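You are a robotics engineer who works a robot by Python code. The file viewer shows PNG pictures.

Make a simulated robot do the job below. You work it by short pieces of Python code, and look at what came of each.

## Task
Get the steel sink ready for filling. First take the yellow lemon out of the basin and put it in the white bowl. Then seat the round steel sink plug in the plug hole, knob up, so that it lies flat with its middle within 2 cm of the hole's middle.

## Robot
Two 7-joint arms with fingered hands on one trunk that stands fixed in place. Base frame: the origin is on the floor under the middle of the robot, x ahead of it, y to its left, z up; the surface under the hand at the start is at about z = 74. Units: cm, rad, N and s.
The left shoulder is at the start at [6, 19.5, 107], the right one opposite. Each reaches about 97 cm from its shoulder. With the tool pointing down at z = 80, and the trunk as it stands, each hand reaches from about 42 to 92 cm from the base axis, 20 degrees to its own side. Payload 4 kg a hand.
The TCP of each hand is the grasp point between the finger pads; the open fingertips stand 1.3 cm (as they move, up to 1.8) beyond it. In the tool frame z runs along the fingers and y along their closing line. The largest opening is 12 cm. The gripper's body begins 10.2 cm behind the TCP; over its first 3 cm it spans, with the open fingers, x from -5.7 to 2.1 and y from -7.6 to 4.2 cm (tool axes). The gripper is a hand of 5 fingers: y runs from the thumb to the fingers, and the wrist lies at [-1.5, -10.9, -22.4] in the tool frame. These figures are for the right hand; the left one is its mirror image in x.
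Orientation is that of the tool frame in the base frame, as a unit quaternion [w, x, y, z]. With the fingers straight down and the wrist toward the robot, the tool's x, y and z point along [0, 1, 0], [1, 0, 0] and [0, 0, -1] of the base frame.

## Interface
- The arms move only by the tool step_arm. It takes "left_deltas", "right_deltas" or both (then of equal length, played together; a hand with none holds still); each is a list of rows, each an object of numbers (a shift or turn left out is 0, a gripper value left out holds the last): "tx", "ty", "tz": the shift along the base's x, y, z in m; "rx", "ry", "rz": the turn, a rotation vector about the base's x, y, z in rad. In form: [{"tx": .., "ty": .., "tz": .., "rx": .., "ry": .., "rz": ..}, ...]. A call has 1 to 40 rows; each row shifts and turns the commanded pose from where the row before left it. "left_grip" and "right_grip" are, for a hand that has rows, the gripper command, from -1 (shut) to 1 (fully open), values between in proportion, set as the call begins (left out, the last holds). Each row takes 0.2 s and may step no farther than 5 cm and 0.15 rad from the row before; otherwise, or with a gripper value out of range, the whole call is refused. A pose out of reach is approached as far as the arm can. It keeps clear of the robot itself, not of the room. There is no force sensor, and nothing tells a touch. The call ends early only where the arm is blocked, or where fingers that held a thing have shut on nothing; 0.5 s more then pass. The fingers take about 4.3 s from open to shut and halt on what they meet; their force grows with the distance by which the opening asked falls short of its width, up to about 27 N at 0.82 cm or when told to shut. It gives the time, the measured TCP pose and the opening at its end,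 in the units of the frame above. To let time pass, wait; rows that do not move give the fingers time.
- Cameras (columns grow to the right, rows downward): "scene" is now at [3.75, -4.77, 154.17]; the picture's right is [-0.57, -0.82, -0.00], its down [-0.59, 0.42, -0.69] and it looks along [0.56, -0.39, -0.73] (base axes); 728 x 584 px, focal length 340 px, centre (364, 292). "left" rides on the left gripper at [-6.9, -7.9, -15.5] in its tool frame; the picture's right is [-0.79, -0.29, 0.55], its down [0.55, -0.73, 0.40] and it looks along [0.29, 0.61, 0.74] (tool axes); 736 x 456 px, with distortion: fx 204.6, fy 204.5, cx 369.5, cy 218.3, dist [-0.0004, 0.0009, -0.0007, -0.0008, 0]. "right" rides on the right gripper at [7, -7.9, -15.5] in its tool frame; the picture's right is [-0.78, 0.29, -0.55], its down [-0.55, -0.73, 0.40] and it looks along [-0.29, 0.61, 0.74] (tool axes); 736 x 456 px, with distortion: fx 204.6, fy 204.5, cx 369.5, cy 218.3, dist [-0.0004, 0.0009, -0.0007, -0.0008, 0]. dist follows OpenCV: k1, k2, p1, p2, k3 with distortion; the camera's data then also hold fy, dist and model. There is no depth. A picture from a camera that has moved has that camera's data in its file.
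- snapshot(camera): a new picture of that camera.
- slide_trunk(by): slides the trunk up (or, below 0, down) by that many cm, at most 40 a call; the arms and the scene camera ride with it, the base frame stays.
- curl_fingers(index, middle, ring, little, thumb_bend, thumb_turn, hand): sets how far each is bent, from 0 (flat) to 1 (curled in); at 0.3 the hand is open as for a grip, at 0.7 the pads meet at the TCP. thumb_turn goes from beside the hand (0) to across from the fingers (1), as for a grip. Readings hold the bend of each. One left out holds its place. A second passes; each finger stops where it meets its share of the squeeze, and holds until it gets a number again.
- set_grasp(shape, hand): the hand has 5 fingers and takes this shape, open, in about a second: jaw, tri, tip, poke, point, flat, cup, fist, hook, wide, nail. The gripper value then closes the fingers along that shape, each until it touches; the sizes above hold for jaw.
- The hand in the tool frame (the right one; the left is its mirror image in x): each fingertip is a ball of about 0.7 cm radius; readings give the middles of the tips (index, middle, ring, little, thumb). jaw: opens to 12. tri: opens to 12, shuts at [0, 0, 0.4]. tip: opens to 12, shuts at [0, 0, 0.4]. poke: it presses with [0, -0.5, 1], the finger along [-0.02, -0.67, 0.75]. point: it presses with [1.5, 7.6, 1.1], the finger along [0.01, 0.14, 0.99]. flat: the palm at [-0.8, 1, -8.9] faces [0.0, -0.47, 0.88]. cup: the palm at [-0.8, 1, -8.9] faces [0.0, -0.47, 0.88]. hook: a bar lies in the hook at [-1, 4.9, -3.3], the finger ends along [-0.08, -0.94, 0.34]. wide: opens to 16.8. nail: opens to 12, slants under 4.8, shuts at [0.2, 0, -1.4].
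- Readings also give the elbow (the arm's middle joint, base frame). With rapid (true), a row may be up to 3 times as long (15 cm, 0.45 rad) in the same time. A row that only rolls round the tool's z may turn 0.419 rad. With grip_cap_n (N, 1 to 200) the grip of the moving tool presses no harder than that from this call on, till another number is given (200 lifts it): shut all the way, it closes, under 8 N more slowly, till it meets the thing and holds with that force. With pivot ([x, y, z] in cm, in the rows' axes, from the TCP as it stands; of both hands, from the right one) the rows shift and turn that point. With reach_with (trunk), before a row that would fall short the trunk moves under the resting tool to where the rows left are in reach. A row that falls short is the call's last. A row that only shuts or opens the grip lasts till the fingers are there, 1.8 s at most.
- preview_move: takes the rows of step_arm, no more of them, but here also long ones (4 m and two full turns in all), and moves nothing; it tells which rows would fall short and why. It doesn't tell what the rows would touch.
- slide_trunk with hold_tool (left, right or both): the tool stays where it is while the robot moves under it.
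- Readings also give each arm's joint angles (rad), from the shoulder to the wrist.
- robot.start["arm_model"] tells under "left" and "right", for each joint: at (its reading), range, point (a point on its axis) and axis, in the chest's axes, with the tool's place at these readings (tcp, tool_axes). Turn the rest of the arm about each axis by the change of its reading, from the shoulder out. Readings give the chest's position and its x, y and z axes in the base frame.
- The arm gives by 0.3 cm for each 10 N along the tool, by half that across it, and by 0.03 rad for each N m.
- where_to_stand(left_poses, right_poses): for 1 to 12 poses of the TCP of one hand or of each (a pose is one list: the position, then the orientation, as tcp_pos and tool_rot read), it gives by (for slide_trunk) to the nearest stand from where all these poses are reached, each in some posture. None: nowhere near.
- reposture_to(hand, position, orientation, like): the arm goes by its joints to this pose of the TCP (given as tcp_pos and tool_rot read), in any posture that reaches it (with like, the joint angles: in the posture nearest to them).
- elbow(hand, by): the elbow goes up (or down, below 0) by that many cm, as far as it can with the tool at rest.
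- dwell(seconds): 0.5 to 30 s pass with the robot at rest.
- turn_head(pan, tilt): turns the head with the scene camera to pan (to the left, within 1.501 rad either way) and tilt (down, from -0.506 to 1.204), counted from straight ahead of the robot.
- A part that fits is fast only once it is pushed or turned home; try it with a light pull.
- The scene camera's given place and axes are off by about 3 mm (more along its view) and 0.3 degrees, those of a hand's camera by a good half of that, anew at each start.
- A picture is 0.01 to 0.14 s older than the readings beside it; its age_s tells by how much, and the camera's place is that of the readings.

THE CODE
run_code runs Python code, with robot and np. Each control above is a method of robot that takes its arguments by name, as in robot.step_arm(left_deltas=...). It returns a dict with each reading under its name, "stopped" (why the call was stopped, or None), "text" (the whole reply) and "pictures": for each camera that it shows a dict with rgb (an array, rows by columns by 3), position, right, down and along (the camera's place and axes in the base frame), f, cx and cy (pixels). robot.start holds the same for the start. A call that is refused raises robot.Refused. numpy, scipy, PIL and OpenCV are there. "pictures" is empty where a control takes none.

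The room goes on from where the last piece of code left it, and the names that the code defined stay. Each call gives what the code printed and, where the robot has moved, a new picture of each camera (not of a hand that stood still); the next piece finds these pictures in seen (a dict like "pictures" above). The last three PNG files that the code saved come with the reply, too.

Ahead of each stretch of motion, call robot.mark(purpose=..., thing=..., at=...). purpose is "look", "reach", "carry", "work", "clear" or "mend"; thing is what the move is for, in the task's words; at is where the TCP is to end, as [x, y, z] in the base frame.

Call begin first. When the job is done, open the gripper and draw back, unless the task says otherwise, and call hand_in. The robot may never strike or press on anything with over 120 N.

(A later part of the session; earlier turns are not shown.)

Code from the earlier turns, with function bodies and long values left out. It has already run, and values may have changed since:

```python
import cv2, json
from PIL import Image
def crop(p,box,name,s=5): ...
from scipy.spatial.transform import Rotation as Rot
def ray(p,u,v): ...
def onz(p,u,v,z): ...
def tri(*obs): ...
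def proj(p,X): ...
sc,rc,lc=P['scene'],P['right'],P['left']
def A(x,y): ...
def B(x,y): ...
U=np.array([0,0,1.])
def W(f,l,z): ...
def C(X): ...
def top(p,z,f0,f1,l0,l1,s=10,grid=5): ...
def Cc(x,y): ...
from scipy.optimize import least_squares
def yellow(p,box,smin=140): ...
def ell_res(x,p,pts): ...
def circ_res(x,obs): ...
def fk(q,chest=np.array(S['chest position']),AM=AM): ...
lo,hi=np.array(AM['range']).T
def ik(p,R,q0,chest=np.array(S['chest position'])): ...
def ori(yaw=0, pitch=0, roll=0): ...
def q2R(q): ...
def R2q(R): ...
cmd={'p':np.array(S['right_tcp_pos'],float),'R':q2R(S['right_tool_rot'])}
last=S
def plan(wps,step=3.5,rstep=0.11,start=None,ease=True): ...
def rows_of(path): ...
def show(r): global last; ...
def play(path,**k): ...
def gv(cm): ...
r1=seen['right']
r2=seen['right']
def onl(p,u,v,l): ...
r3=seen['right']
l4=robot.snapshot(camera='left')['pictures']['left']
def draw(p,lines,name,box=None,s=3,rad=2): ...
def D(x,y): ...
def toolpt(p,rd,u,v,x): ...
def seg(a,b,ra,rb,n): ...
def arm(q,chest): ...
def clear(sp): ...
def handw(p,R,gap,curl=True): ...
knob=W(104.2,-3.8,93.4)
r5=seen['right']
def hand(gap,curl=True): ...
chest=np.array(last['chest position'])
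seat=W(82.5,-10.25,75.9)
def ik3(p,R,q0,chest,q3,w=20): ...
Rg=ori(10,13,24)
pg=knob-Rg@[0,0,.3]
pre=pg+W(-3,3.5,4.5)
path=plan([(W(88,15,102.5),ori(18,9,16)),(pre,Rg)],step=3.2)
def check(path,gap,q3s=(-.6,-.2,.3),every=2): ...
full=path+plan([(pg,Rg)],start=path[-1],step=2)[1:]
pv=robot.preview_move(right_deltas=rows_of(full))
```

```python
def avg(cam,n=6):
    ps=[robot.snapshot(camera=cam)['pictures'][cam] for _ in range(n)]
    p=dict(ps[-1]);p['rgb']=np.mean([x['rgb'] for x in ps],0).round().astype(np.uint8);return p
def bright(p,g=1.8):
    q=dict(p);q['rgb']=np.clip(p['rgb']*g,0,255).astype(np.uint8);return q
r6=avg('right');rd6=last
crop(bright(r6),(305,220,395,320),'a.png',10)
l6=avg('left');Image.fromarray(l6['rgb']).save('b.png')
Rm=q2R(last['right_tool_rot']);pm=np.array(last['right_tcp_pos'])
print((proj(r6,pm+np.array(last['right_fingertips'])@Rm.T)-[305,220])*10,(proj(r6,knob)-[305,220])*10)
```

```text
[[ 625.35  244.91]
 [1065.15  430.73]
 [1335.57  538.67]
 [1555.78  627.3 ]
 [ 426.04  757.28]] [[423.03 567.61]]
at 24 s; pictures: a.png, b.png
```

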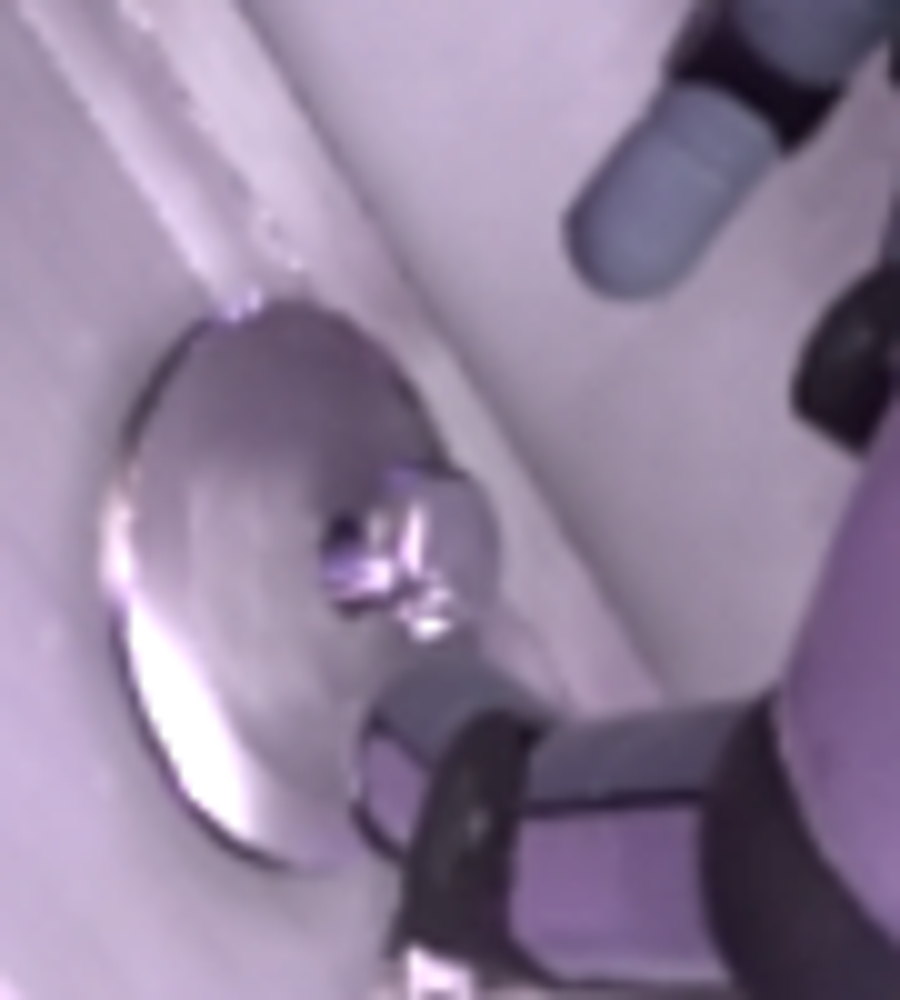

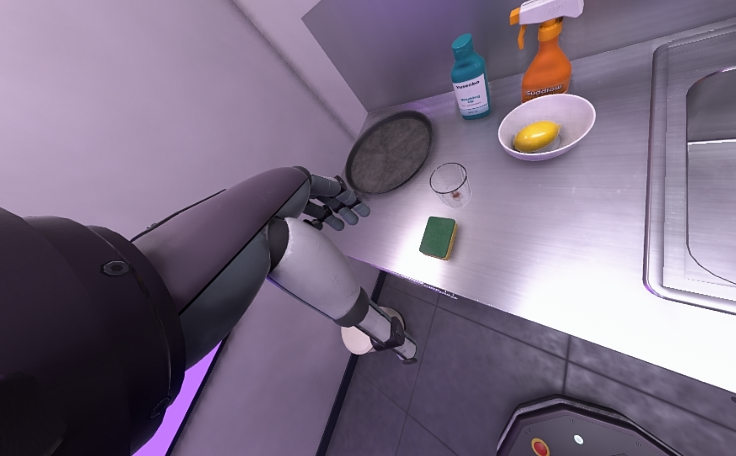

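```python
off=np.array([0.9,-0.9])
def H(p,u,v):return (p,u-off[0],v-off[1])
E=lambda x,y:H(r6,305+x/10,220+y/10)
G=lambda x,y:H(r5,440+x/7,305+y/7)
Dh=lambda x,y:H(*D(x,y))
R0c=lambda x,y:H(rc,350+x/8,150+y/8)
for n,obs in dict(knob=[E(432,553),Dh(322,335),G(258,228),R0c(447,672),Cc(350,367)],foot=[E(350,565),Dh(258,320),G(212,227),Cc(345,402)],disc=[E(283,585),Dh(228,322),G(188,230),Cc(340,418)]).items():
    for o in (obs,obs[:-1],[obs[0],obs[-1]]):
        a,b=tri(*o);print(n,C(a),b)
th=np.linspace(0,2*np.pi,50)
def circ(c,r,z):return np.array([W(c[0]+r*np.cos(t),c[1]+r*np.sin(t),z) for t in th])
def sh(p):q=dict(p);q['cx']=p['cx']+off[0];q['cy']=p['cy']+off[1];return q
c=(104.2,-3.75)
ln=[(circ(c,3.2,91.0),(255,0,0)),(circ(c,3.2,91.5),(0,255,0)),(circ(c,.5,91.9),(0,255,255)),(circ(c,.95,93.4),(255,255,0))]
ims=[draw(sh(bright(r6)),ln,None,(305,240,370,315),9,1),draw(sh(bright(r3)),ln,None,(480,335,545,410),9,1),draw(sc,ln,None,(400,185,444,235),14,1)[:675]]
Image.fromarray(np.hstack(ims)).save('a.png')
Image.fromarray(np.hstack([top(p,90.8,92,114,-16,20,s=18,grid=2) for p in (sc,sh(bright(r6,1.4)))])).save('b.png')
```

```text
knob [104.33  -3.93  93.44] [0.15, 0.08, 0.16, 0.49, 0.48]
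knob [104.41  -3.99  93.52] [0.26, 0.12, 0.12, 0.37]
knob [104.31  -3.84  93.12] [0.18, 0.18]
foot [104.23  -3.83  92.06] [0.15, 0.15, 0.15, 0.35]
foot [104.08  -3.62  92.35] [0.05, 0.06, 0.11]
foot [104.44  -3.87  91.76] [0.22, 0.22]
disc [103.96  -3.69  91.45] [0.13, 0.19, 0.12, 0.21]
disc [103.56  -3.23  91.91] [0.07, 0.13, 0.09]
disc [104.17  -3.73  91.13] [0.06, 0.06]
at 24 s; pictures: a.png, b.png
```

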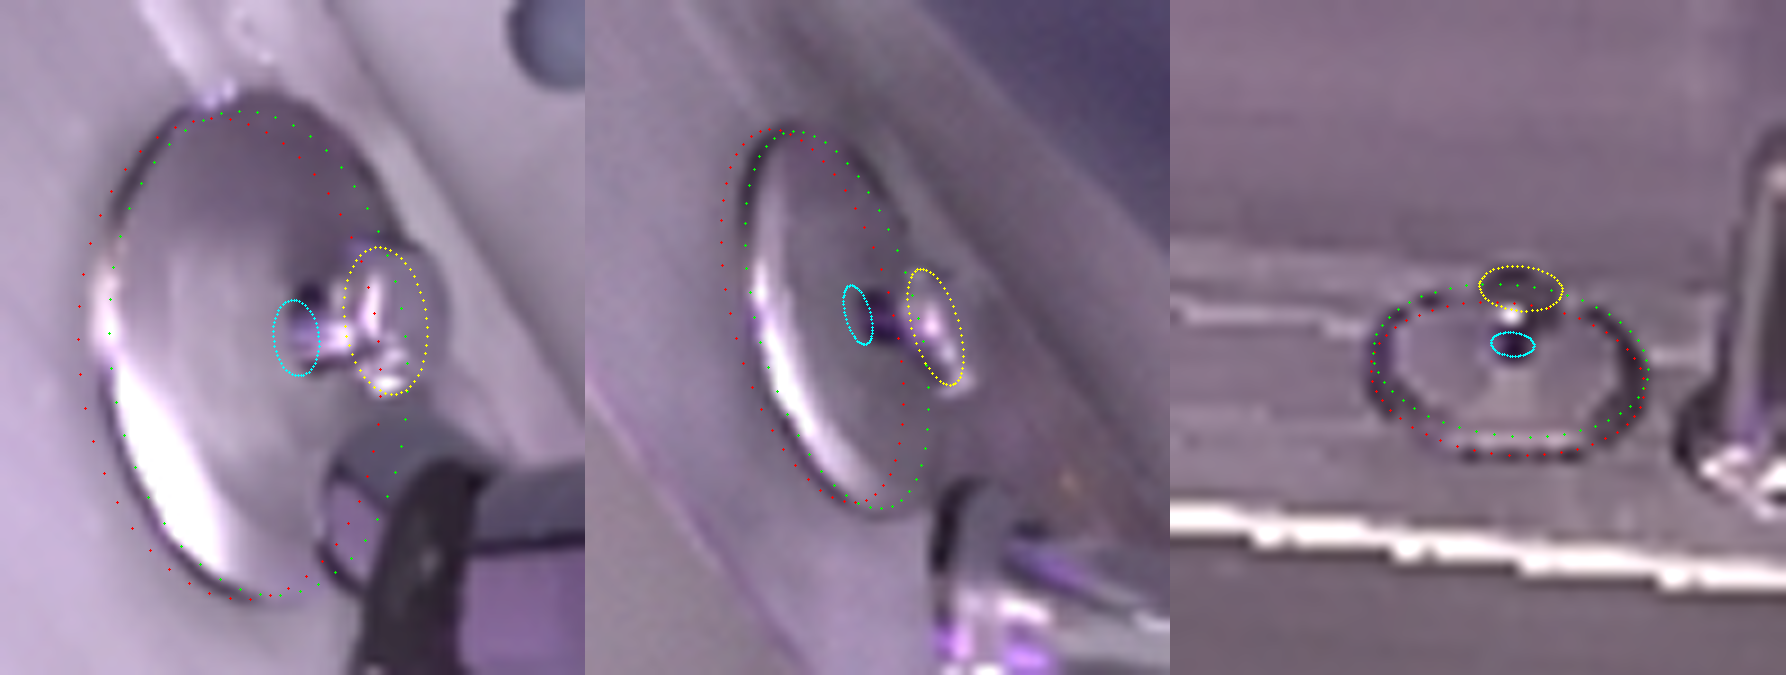

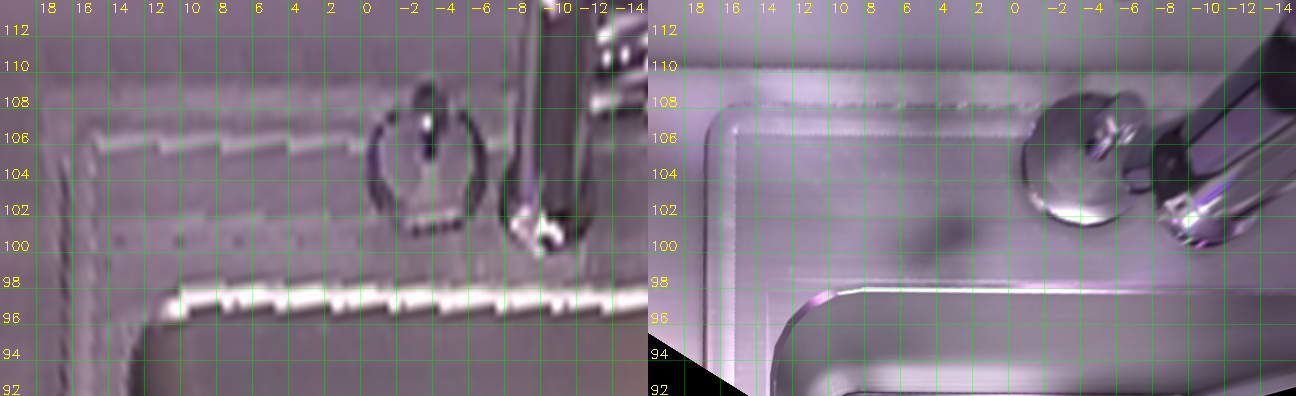

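```python
Rg=ori(11,11,24);K=W(104.25,-3.8,93.38)
pg=K-Rg@[.03,-.06,.46];bias=W(.28,0,-.24)
path=plan([(pg+bias+W(-.7,1.0,1.8),Rg),(pg+bias,Rg)],step=1.6)
check(path,3.8,q3s=(-.7,-.45,0),every=3)
pv=robot.preview_move(right_deltas=rows_of(path));print(pv['text'])
if pv['text'].startswith('every row'):
    r=play(path)
    r7=avg('right',4);crop(bright(r7),(300,210,420,330),'a.png',8)
    Rm=q2R(last['right_tool_rot']);pm=np.array(last['right_tcp_pos']);tips=pm+np.array(last['right_fingertips'])@Rm.T
    print(C(tips[[0,4]]),(proj(sh(r7),np.r_[tips[[0,4]],[tips[[0,4]].mean(0)],[W(104.25,-3.8,93.5)]])-[300,210])*8)
```

```text
0 [101.1  -0.2  98.2] hand [6.2 4.2 5.8] arm [ 0.   6.3 16.8] [ 0.   6.7 16.3] [ 0.   7.1 16.3] [ 0.27  0.87 -0.45  0.99 -0.88  0.39  0.59]
3 [102.9  -1.7  96.6] hand [4.4 2.3 4.3] arm [ 0.   5.3 15.9] [ 0.   5.6 15.9] [ 0.   6.1 15.8] [ 0.33  0.99 -0.45  0.74 -0.6   0.47  0.31]
6 [104.4  -3.4  94. ] hand [1.8 0.8 1.7] arm [ 0.   4.5 13.1] [ 0.   4.7 13.1] [ 0.   5.1 13.1] [ 0.41  1.12 -0.45  0.52 -0.44  0.53  0.17]
7 [104.5  -3.6  93.6] hand [1.6 0.7 1.3] arm [ 0.   4.4 12.7] [ 0.   4.6 12.7] [ 0.   5.  12.7] [ 0.42  1.13 -0.45  0.5  -0.43  0.53  0.16]
every row is in reach
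right fingertips at the last pose, as now bent (base frame): [[73.7, -77.4, 93.7], [70.8, -73.8, 99.0], [69.8, -74.4, 100.4], [69.1, -75.0, 101.6], [69.1, -74.8, 92.9]]
t 25.8 stopped None tcp [104.34  -3.54  93.76] cmd [104.47  -3.65  93.58] roterr 0.004 gap 3.71
 q [0.464, 1.033, -0.22, 0.661, -0.81, 0.503, 0.354] elbow [ 51.88  -3.17 115.91] chest [0.3, -0.14, 106.99]
 bend [0.57, 0.93, 0.95, 0.96, 0.57, 1.0] tips [[-0.04, 2.6, 0.52], [-0.87, -0.72, -5.64], [-2.44, -0.93, -6.62], [-3.73, -1.05, -7.32], [0.11, -2.73, 0.41]]
[[106.95  -3.08  93.76]
 [101.83  -4.3   92.87]] [[548.79 243.15]
 [390.7  646.  ]
 [476.91 426.4 ]
 [491.04 439.57]]
at 26 s; pictures: scene, right, a.png
```

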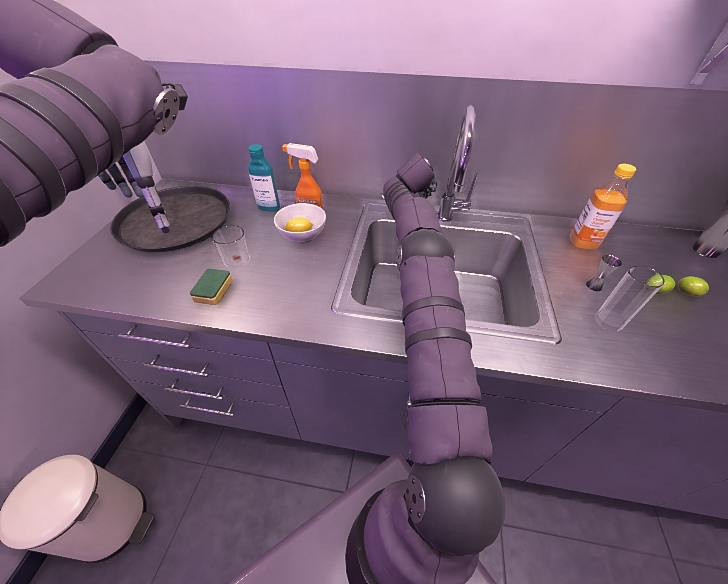

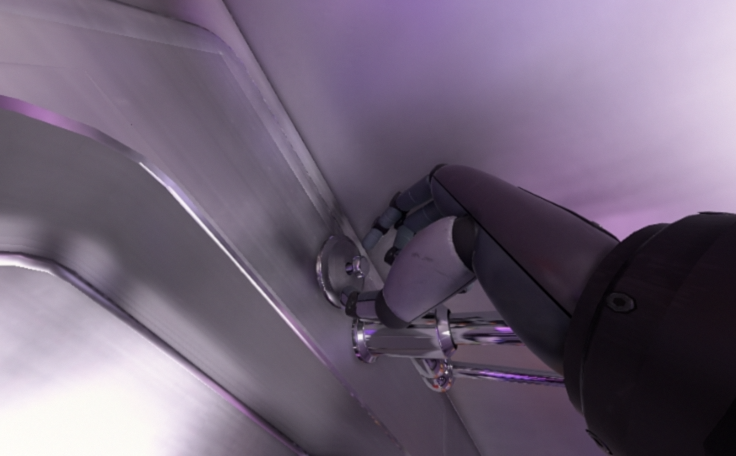

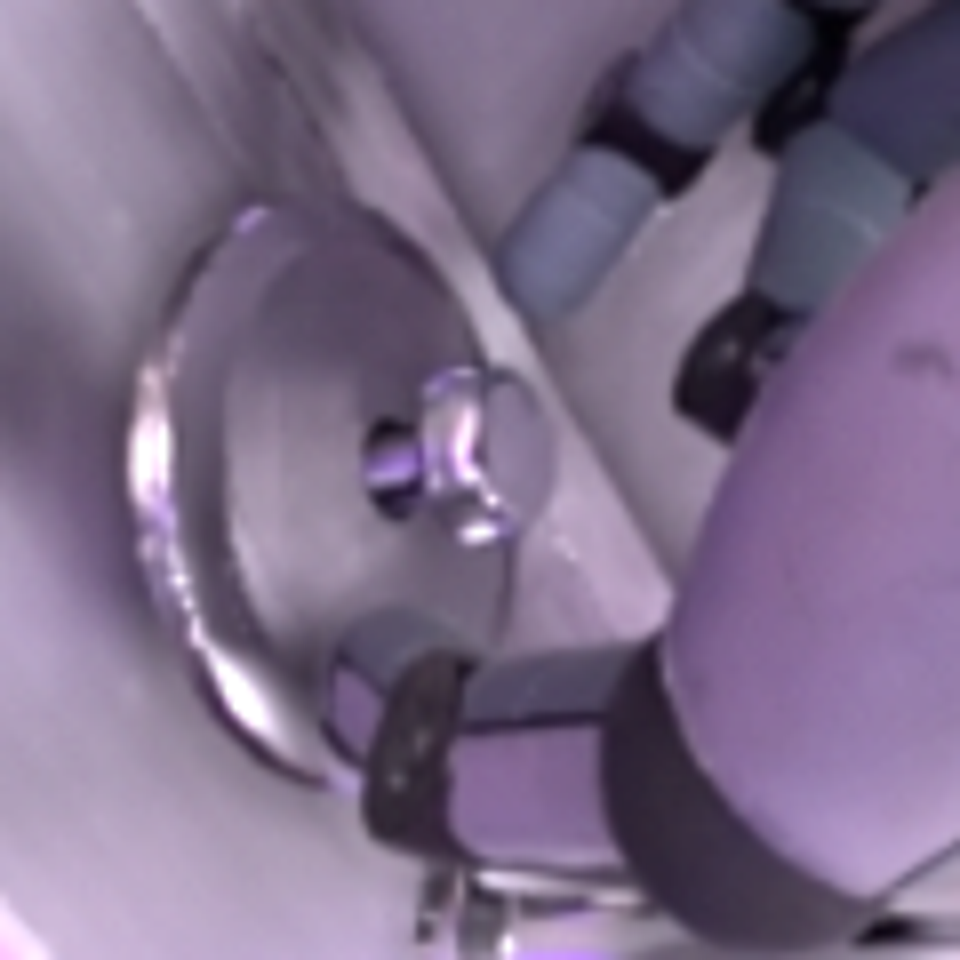

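```python
r=play([(cmd['p'],cmd['R'])]*2,right_grip=-1,grip_cap_n=8)
r8=avg('right',4);crop(bright(r8),(300,210,420,330),'a.png',8)
```

```text
t 28.3 stopped None tcp [104.29  -3.46  93.81] cmd [104.47  -3.65  93.58] roterr 0.004 gap 1.28
 q [0.463, 1.028, -0.227, 0.67, -0.81, 0.496, 0.358] elbow [ 51.73  -3.32 115.88] chest [0.32, -0.16, 106.99]
 bend [0.65, 1.0, 1.0, 1.0, 0.64, 1.0] tips [[-0.11, 1.24, 0.57], [-0.75, -0.44, -6.97], [-2.53, -0.53, -7.81], [-3.82, -0.76, -8.34], [0.0, -1.65, 0.38]]
at 28 s; pictures: scene, right, a.png
```

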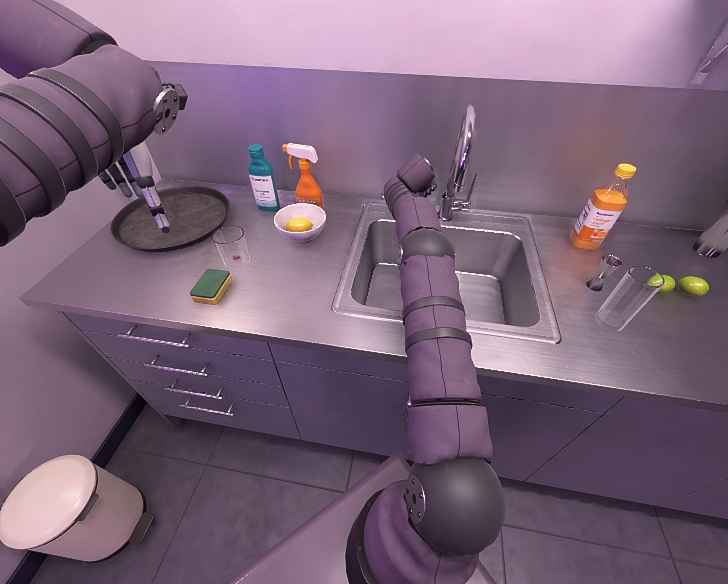

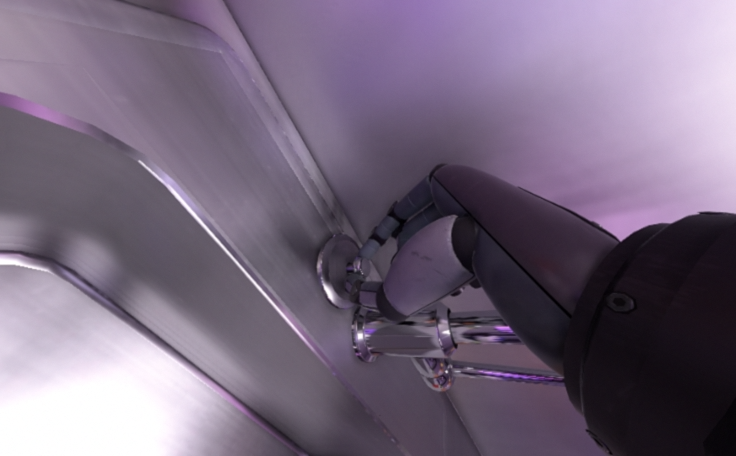

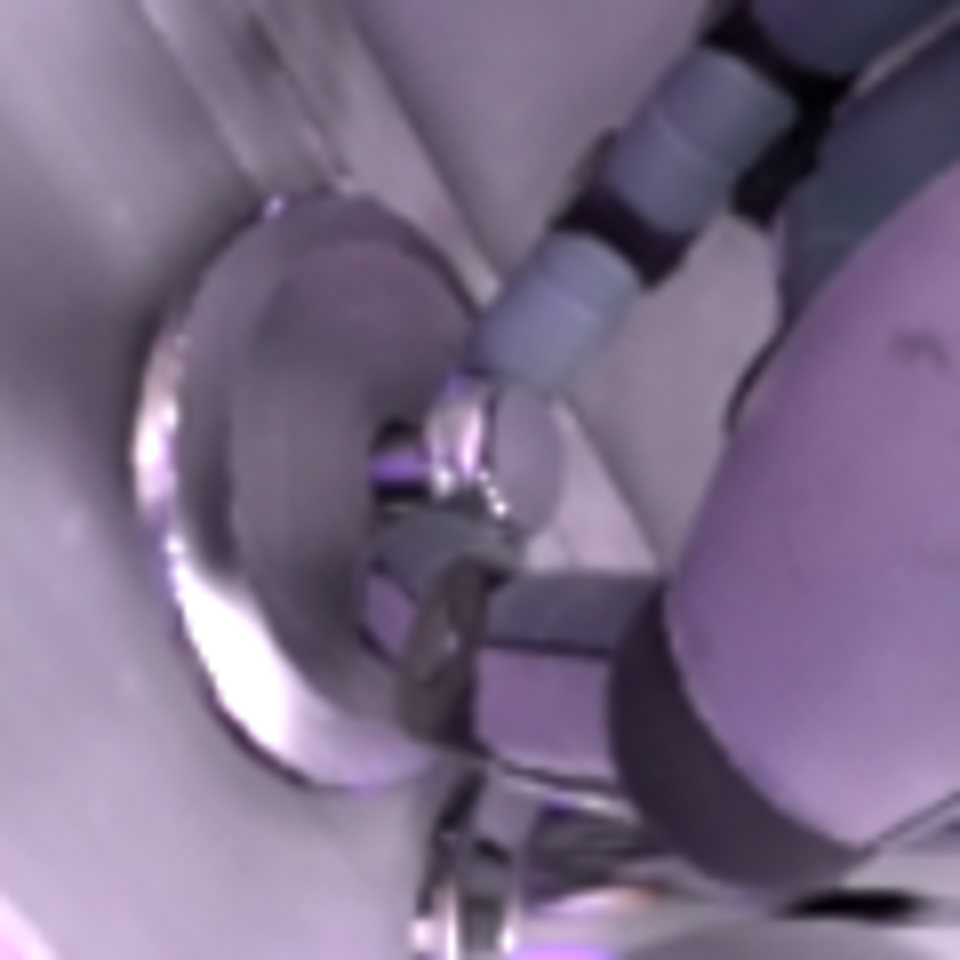

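```python
robot.mark(purpose='carry',thing='round steel sink plug',at=W(82.5,-10.2,76).tolist())
p0=cmd['p']
path=plan([(p0+W(-.3,.4,1.6),Rg),(p0+W(-2.2,1.5,3.2),Rg),(p0+W(-5.5,2.0,3.6),ori(6,10,23))],step=1.3)
r=play(path)
r9=avg('right',4);crop(bright(r9),(300,210,420,330),'a.png',8)
```

```text
t 31.2 stopped None tcp [98.84 -1.44 97.24] cmd [98.97 -1.65 97.18] roterr 0.004 gap 1.26
 q [0.216, 0.836, -0.508, 1.075, -0.864, 0.443, 0.67] elbow [ 47.81  -0.75 124.07] chest [0.31, -0.13, 107.01]
 bend [0.65, 1.0, 1.0, 1.0, 0.64, 1.0] tips [[-0.11, 1.24, 0.57], [-0.82, -0.48, -7.13], [-2.53, -0.53, -7.81], [-3.74, -0.69, -8.37], [-0.16, -1.61, 0.42]]
at 31 s; pictures: scene, right, a.png
```

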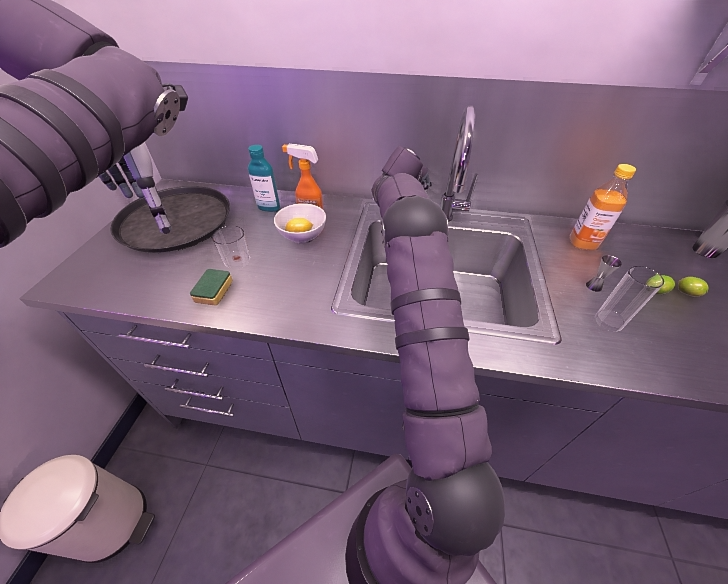

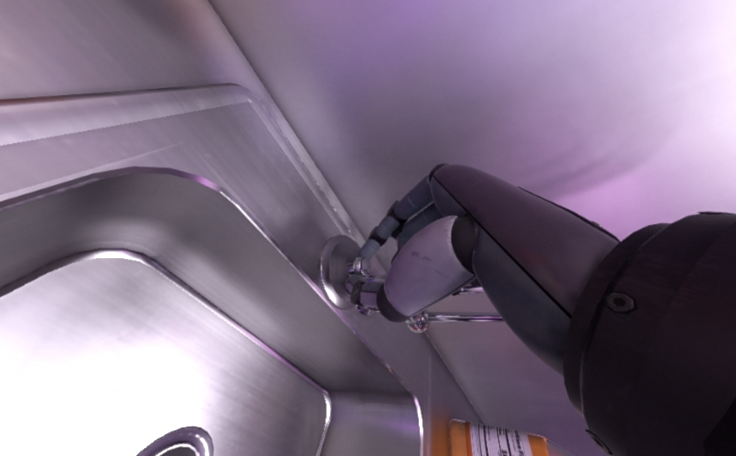

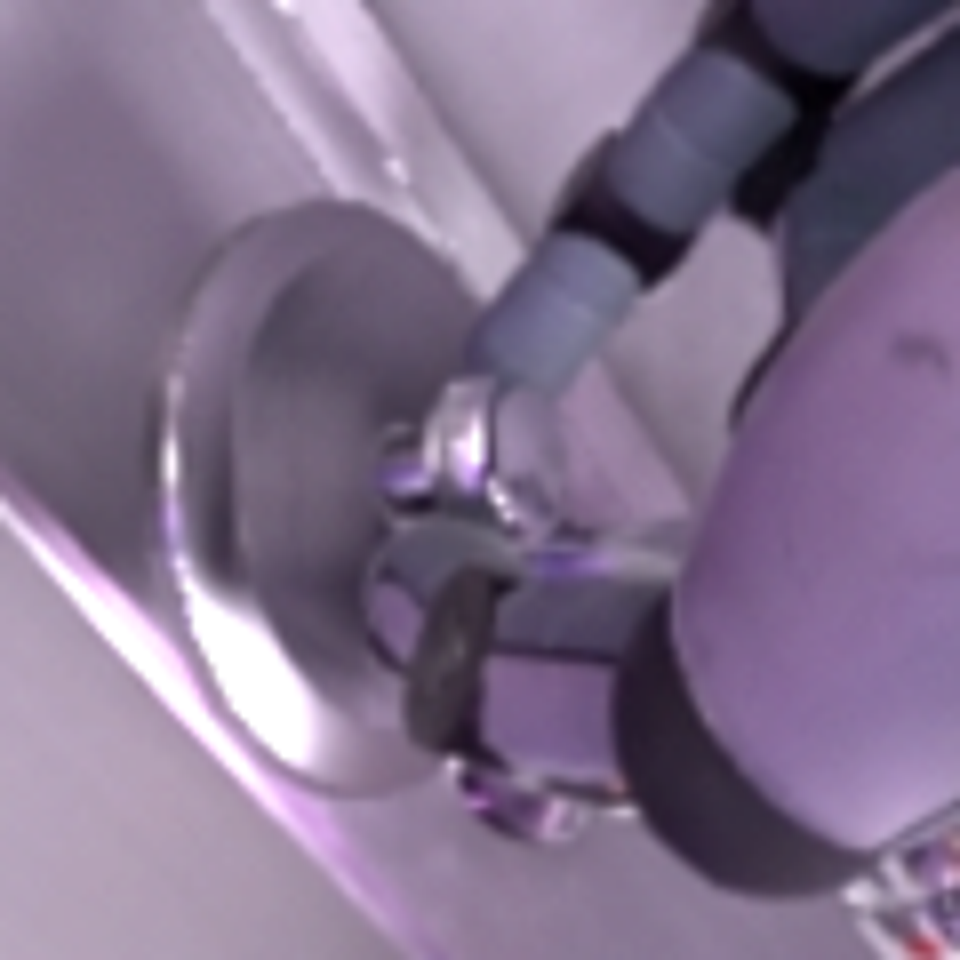

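```python
CAMR=np.array([[-0.78,0.29,-0.55],[-0.55,-0.73,0.40],[-0.29,0.61,0.74]])
# camera in the tool frame, from readings at rest
Rt=q2R(rd6['right_tool_rot']);pt=np.array(rd6['right_tcp_pos'])
camT=dict(sh(r6));camT['position']=Rt.T@(r6['position']-pt)
for k in('right','down','along'):camT[k]=Rt.T@r6[k]
print(camT['position'],camT['right'],camT['down'],camT['along'])
def ring(c,n,r,N=240):
    a=np.cross(n,[0,1,0.]);a/=np.linalg.norm(a);b=np.cross(n,a);t=np.linspace(0,2*np.pi,N)[:,None];return c+r*(np.cos(t)*a+np.sin(t)*b)
def nrm(pi_,ro):return ori(0,pi_,ro).T@U
def fitplug(edge,kn,box=(300,210),s=8,k0=(-.1,-.1,.4)):
    rays=[ray(camT,box[0]+x/s,box[1]+y/s) for x,y in edge];ko,kd=ray(camT,box[0]+kn[0]/s,box[1]+kn[1]/s)
    def f(x):
        k=x[:3];n=nrm(x[3],x[4]);c=k-2.1*n;rg=ring(c,n,3.1);o=[]
        for ro,rd in rays:
            d=np.linalg.norm(np.cross(rg-ro,rd),axis=1).min();h=ro+rd*((c-ro)@n)/(rd@n)
            o.append((d if np.linalg.norm(h-c)>3.1 else -d)-.2)
        return np.r_[o,np.cross(k-ko,kd),.3*(k-k0)]
    r=least_squares(f,[*k0,8,20],x_scale=[1,1,1,10,10],diff_step=1e-3);print(r.x,r.fun.std().round(3));return r.x
x7=fitplug([(127,460),(145,365),(200,255),(300,196),(390,220),(465,315),(515,580),(140,580),(200,700),(290,778)],(485,455))
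x8=fitplug([(132,460),(155,350),(225,240),(330,190),(420,225),(475,300),(150,580),(215,710),(350,790),(420,772)],(492,457))
x9=fitplug([(161,460),(175,350),(230,240),(330,198),(420,232),(475,295),(178,600),(240,730),(360,798),(430,775)],(492,458))
```

```text
[  7.04  -7.82 -15.54] [-0.78  0.29 -0.55] [-0.55 -0.74  0.4 ] [-0.29  0.61  0.74]
[ 0.   -0.11  0.2   6.24 21.7 ] 0.04
[-0.03 -0.18 -0.06  5.03 20.38] 0.065
[-0.19 -0.11 -0.02  7.08 21.6 ] 0.086
at 31 s; pictures: none, as the robot has not moved
```

```python
def plugres(k,n,hh,rr,edge,kn,foot,hf,box=(300,210),s=8,tube=.15):
    c=k-hh*n;rg=ring(c,n,rr,720);o=[]
    for x,y in edge:
        ro,rd=ray(camT,box[0]+x/s,box[1]+y/s)
        d=np.linalg.norm(np.cross(rg-ro,rd),axis=1).min();h=ro+rd*((c-ro)@n)/(rd@n)
        o.append((d if np.linalg.norm(h-c)>rr else -d)-tube)
    ko,kd=ray(camT,box[0]+kn[0]/s,box[1]+kn[1]/s);fo,fd=ray(camT,box[0]+foot[0]/s,box[1]+foot[1]/s)
    return np.r_[o,np.cross(k-ko,kd),np.cross(k-hf*n-fo,fd)]
e7=[(127,460),(145,365),(200,255),(300,196),(390,220),(465,315),(515,580),(140,580),(200,700),(290,778)]
e8=[(132,460),(155,350),(225,240),(330,190),(420,225),(475,300),(150,580),(215,710),(350,790),(420,772)]
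e9=[(161,460),(175,350),(230,240),(330,198),(420,232),(475,295),(178,600),(240,730),(360,798),(430,775)]
r=least_squares(lambda x:np.r_[plugres(x[:3],nrm(11,24),x[3],x[4],e7,(485,455),(393,470),x[5]),1*(x[:3]-[-.1,-.1,.35])],[-.1,-.1,.35,2.1,3.1,1.3],diff_step=1e-3);print(r.x,r.fun.std());pl=r.x
def fitplug(e,kn,ft):
    r=least_squares(lambda x:np.r_[plugres(x[:3],nrm(x[3],x[4]),pl[3],pl[4],e,kn,ft,pl[5]),1*(x[:3]-pl[:3])],[*pl[:3],8,20],x_scale=[1,1,1,10,10],diff_step=1e-3);print(r.x,r.fun.std());return r.x
fitplug(e7,(485,455),(393,470));fitplug(e8,(492,457),(400,470));x9=fitplug(e9,(492,458),(408,472))
ims=[]
for p,k,n in [(r7,pl[:3],nrm(11,24)),(r9,x9[:3],nrm(*x9[3:]))]:
    cam=dict(camT);cam['rgb']=bright(p)['rgb']
    ims.append(draw(cam,[(ring(k-pl[3]*n,n,pl[4]+.15,80),(0,255,0)),(ring(k,n,1,30),(255,255,0))],None,(300,220,390,320),8,1))
Image.fromarray(np.hstack(ims)).save('a.png')
```

```text
[-0.05 -0.06  0.35  1.9   3.34  1.29] 0.04645476622241768
[-0.04 -0.05  0.37 10.3  22.91] 0.03685716966234208
[-0.11 -0.03  0.36  7.42 22.73] 0.037627997198398676
[-0.22  0.01  0.33  9.61 24.32] 0.060450134176031664
at 31 s; pictures: a.png
```

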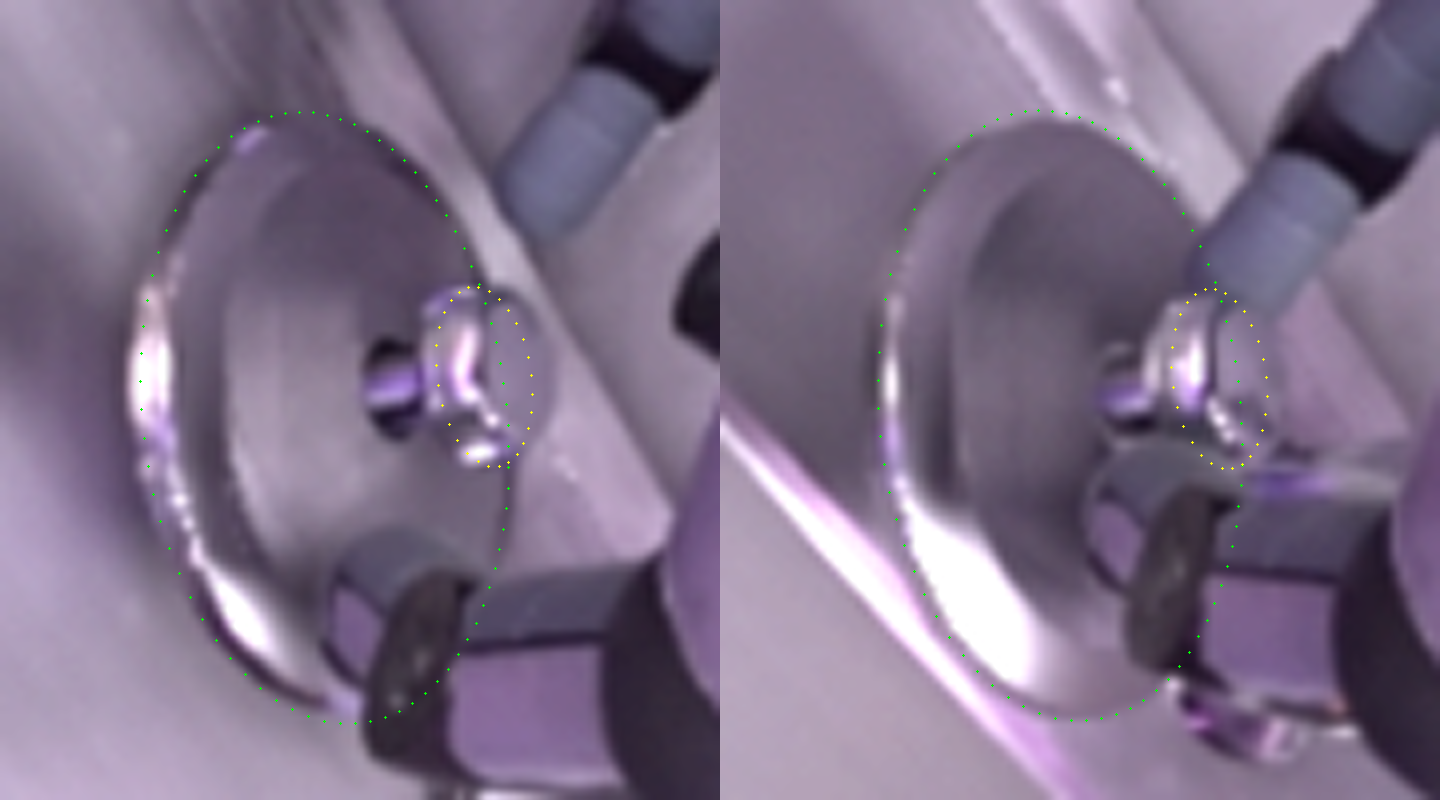

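```python
def darkring(p,c=(82.5,-10.2),z=73.2):
    im=top(p,z,c[0]-6,c[0]+6,c[1]-6,c[1]+6,s=30,grid=1000).astype(float).mean(2);o=[]
    for t in np.linspace(0,2*np.pi,36,endpoint=False):
        rs=np.arange(1.2,4.0,.02);v=cv2.remap(im.astype(np.float32),(180-30*rs*np.sin(t)).astype(np.float32)[None],(180-30*rs*np.cos(t)).astype(np.float32)[None],1)[0]
        m=v<v.min()+.3*(np.percentile(v,70)-v.min());rm=np.median(rs[m]);o.append((p,*proj(p,W(c[0]+rm*np.cos(t),c[1]+rm*np.sin(t),z))[0]))
    return o
obs={n:darkring(p) for n,p in dict(sc=sc,rc=sh(rc),r1=sh(r1),r2=sh(r2)).items()}
for ks in (['sc','rc','r1','r2'],['rc','r1','r2'],['r1','r2']):
    r=least_squares(circ_res,[82.5,-10.2,73.2,2.6],args=(sum((obs[k] for k in ks),[]),),loss='soft_l1',f_scale=.1);print(ks,r.x,r.fun.std())
chest=np.array(last['chest position'])
for pitch,roll in ((9,24),(7,20),(5,16),(8,14)):
  for yaw in (-55,-45,-35,-25):
    R2=ori(yaw,pitch,roll);p2=W(82.5,-10.2,76.0)-R2@x9[:3];o=[]
    for q3 in (-.8,-.4,0,.4):
        q2,e2=ik3(p2,R2,np.array([.5,.8,q3,1.5,-1.2,.7,1.6]),chest,q3);o.append(clear(arm(q2,chest))[2])
    print(pitch,roll,yaw,np.array(o),q2)
sp=arm(np.array(rd6['right_joint angles']),chest)
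def overlay(p,sp,box,s):
    im=cv2.resize(p['rgb'][box[1]:box[3],box[0]:box[2]],None,fx=s,fy=s,interpolation=cv2.INTER_CUBIC);m=np.zeros(im.shape[:2],np.uint8)
    for x in sp:
        d=x[:3]-p['position'];D_=np.linalg.norm(d);d/=D_
        if d@p['along']<.3:continue
        rg=ring(x[:3]-d*x[3]**2/D_,d,x[3]*np.sqrt(1-(x[3]/D_)**2),40)
        if ((rg-p['position'])@p['along']).min()<2:continue
        cv2.fillPoly(m,[((proj(p,rg)-box[:2])*s).astype(np.int32)],1)
    cv2.drawContours(im,cv2.findContours(m,cv2.RETR_EXTERNAL,1)[0],-1,(0,255,0),1);return im
spb=arm(np.array([-0.005,0.949,-0.187,0.963,-0.562,0.602,0.548]),np.array([0.12,-0.04,106.6]))
Image.fromarray(overlay(l4,spb,(440,0,736,300),3)).save('a.png')
Image.fromarray(overlay(seen['scene'],arm(np.array(last['right_joint angles']),chest-U*.35),(330,120,490,300),5)).save('b.png')
```

```text
['sc', 'rc', 'r1', 'r2'] [ 82.1  -10.27  73.87   2.52] 0.1438788160027328
['rc', 'r1', 'r2'] [ 81.67 -10.5   74.97   2.42] 0.06743942435923535
['r1', 'r2'] [ 81.77 -10.43  74.79   2.43] 0.04759698038606038
9 24 -55 [-1.   -0.13  0.33  0.44] [ 0.79  1.04  0.4   1.29 -1.62  1.46  1.89]
9 24 -45 [0.76 1.79 2.1  2.04] [ 0.83  0.97  0.4   1.45 -1.74  1.36  1.88]
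9 24 -35 [2.28 2.53 2.6  2.53] [ 0.87  0.91  0.4   1.58 -1.87  1.25  1.87]
9 24 -25 [0.89 0.86 0.8  0.76] [ 0.93  0.86  0.4   1.69 -2.02  1.15  1.86]
7 20 -55 [0.17 1.25 1.78 1.92] [ 0.81  0.99  0.4   1.35 -1.6   1.39  1.94]
7 20 -45 [1.96 3.18 3.54 3.49] [ 0.85  0.93  0.4   1.49 -1.72  1.29  1.93]
7 20 -35 [2.65 2.93 2.96 2.85] [ 0.89  0.87  0.4   1.61 -1.85  1.18  1.9 ]
7 20 -25 [1.34 1.28 1.18 1.13] [ 0.94  0.83  0.4   1.71 -2.    1.08  1.88]
5 16 -55 [1.51 2.75 3.33 3.49] [ 0.83  0.94  0.4   1.41 -1.59  1.31  2.  ]
5 16 -45 [3.31 4.71 4.87 4.8 ] [ 0.87  0.89  0.4   1.54 -1.71  1.21  1.97]
5 16 -35 [3.02 3.09 3.09 3.1 ] [ 0.92  0.84  0.4   1.64 -1.84  1.1   1.94]
5 16 -25 [1.82 1.72 1.6  1.51] [ 0.97  0.8   0.4   1.72 -1.98  1.    1.91]
8 14 -55 [1.75 2.99 3.44 3.49] [ 0.84  0.93  0.4   1.48 -1.66  1.31  2.09]
8 14 -45 [3.26 3.42 3.48 3.38] [ 0.89  0.87  0.4   1.6  -1.79  1.21  2.06]
8 14 -35 [1.65 1.69 1.65 1.63] [ 0.94  0.83  0.4   1.69 -1.93  1.1   2.04]
8 14 -25 [1.3  0.69 0.37 0.17] [ 0.99  0.79  0.4   1.77 -2.08  0.99  2.01]
at 31 s; pictures: a.png, b.png
```

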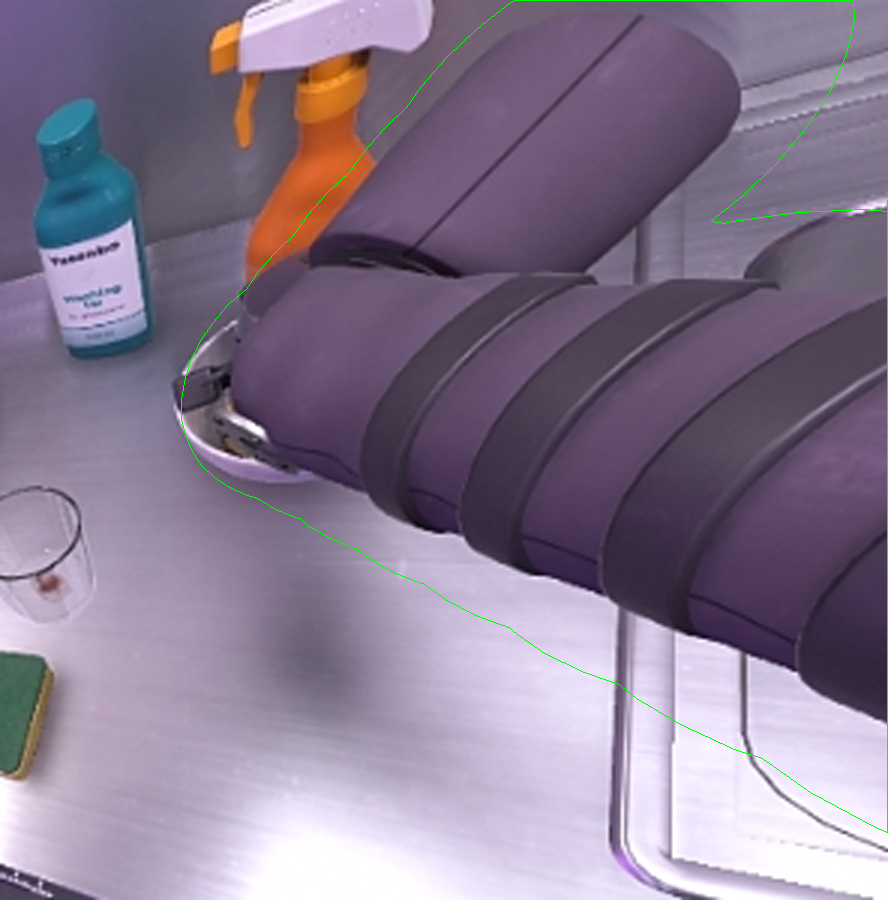

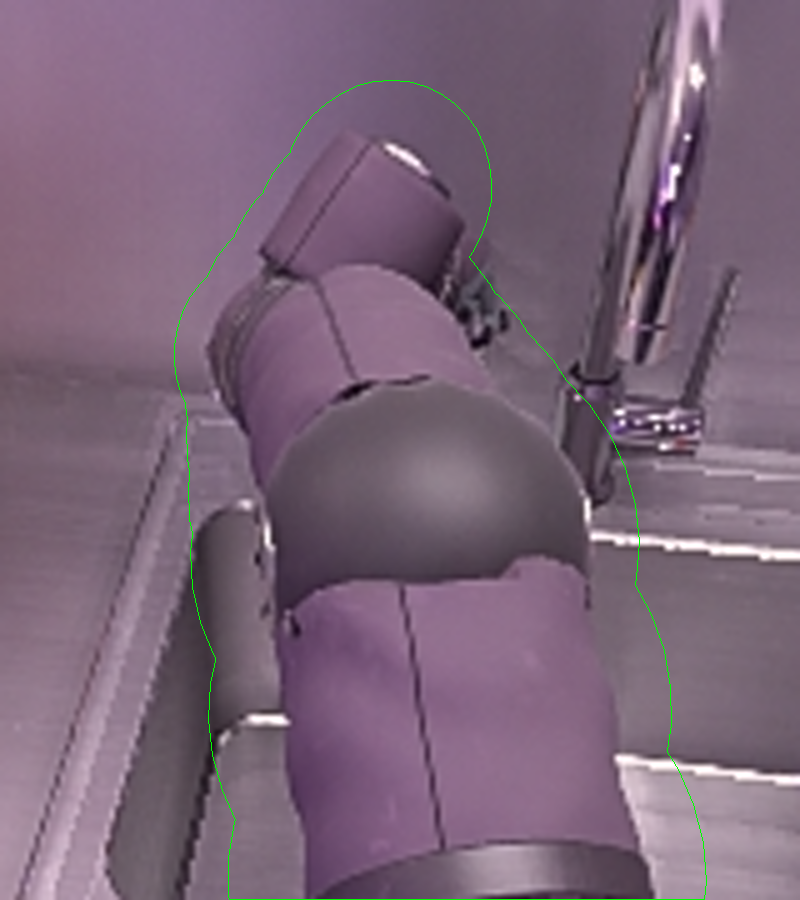

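```python
Rp=ori(-39,8,22)
path=plan([(W(91.5,-2.5,96.5),ori(-7,9.5,23)),(W(85.5,-6,90),ori(-24,9,22.5)),(W(82.6,-10,81),Rp)],step=2.4,rstep=.08)
full=path+plan([(W(82.6,-10,76.2),Rp)],start=path[-1],step=1.5)[1:]
check(full,1.5,q3s=(-.8,-.4,.1))
pv=robot.preview_move(right_deltas=rows_of(full));print(pv['text'])
ch=np.array(last['chest position']);qq=np.array(last['right_joint angles']);mn=9
for p,R in path:
    qq,e=ik3(p,R,qq,ch,-.4,w=3);mn=min(mn,clear(arm(qq,ch)).min(),clear(handw(p,R,1.5)).min())
print(mn)
if pv['text'].startswith('every row') and mn>3:
    r=play(path)
    r10=avg('right',4);crop(bright(r10,1.4),(270,200,420,350),'a.png',7)
```

```text
0 [99.  -1.6 97.2] hand [5.  6.2 5.1] arm [ 0.   5.9 16.8] [ 0.   6.5 16.3] [ 0.   6.7 16.4] [ 0.28  0.82 -0.4   1.07 -0.98  0.46  0.72]
2 [96.2 -1.8 97.1] hand [6.3 8.8 5.4] arm [ 0.   7.1 16. ] [ 0.   7.6 16.1] [ 0.   7.7 16.2] [ 0.24  0.74 -0.4   1.24 -1.18  0.5   0.97]
4 [92.  -2.4 96.6] hand [ 7.  12.7  6. ] arm [ 0.   7.8 15.3] [ 0.   7.8 15.7] [ 0.   7.8 15.8] [ 0.2   0.66 -0.4   1.42 -1.34  0.61  1.23]
6 [88.6 -3.6 94.7] hand [ 6.6 15.8  7. ] arm [ 0.   7.8 13.8] [ 0.   7.8 14.2] [ 0.   7.8 14.3] [ 0.18  0.63 -0.4   1.54 -1.39  0.72  1.41]
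8 [86.  -5.5 90.9] hand [ 7.8 18.3  7. ] arm [ 0.   8.5 10.9] [ 0.   8.5 11.4] [ 0.   8.5 11.5] [ 0.19  0.65 -0.4   1.61 -1.41  0.78  1.58]
10 [84.3 -7.3 87.3] hand [10.2 19.9  5.9] arm [0.  9.9 8.2] [0.  9.9 8.9] [0.  9.9 9. ] [ 0.22  0.7  -0.4   1.63 -1.39  0.83  1.7 ]
12 [83.  -9.  83.4] hand [12.2 21.2  4. ] arm [ 0.  10.8  5.7] [ 0.  11.   6.5] [ 0.  11.   6.7] [ 0.25  0.77 -0.4   1.61 -1.35  0.85  1.79]
14 [ 82.6 -10.   81. ] hand [12.6 21.6  4.1] arm [ 0.  11.3  4.5] [ 0.  11.5  5.5] [ 0.  11.5  5.7] [ 0.28  0.82 -0.4   1.59 -1.32  0.86  1.82]
16 [ 82.6 -10.   79.7] hand [12.7 21.6  4. ] arm [ 0.  12.   3.9] [ 0.  12.3  4.9] [ 0.  12.3  5.1] [ 0.28  0.84 -0.4   1.58 -1.33  0.85  1.84]
18 [ 82.6 -10.   77.5] hand [13.3 21.6  3. ] arm [ 0.  13.6  3.2] [ 0.  13.8  4. ] [ 0.  13.8  4.1] [ 0.3   0.89 -0.4   1.57 -1.35  0.83  1.88]
20 [ 82.6 -10.   76.2] hand [13.7 21.6  1.7] arm [ 0.  14.5  3. ] [ 0.  14.7  3.4] [ 0.  14.7  3.4] [ 0.31  0.91 -0.4   1.56 -1.36  0.82  1.9 ]
every row is in reach
right fingertips at the last pose, as now bent (base frame): [[51.4, -66.4, 76.1], [53.2, -63.4, 83.1], [51.9, -63.3, 84.4], [50.8, -63.2, 85.4], [51.0, -63.5, 75.8]]
3.9855567746839204
t 34.5 stopped None tcp [82.44 -9.93 81.06] cmd [ 82.6 -10.   81. ] roterr 0.002 gap 1.26
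 q [-0.061, 1.059, -0.939, 1.536, -0.721, 0.592, 1.525] elbow [ 44.97   8.39 120.85] chest [0.31, -0.07, 106.85]
 bend [0.65, 1.0, 1.0, 1.0, 0.64, 1.0] tips [[-0.11, 1.24, 0.57], [-0.77, -0.41, -7.11], [-2.53, -0.53, -7.81], [-3.74, -0.69, -8.37], [-0.16, -1.61, 0.42]]
at 35 s; pictures: scene, right, a.png
```

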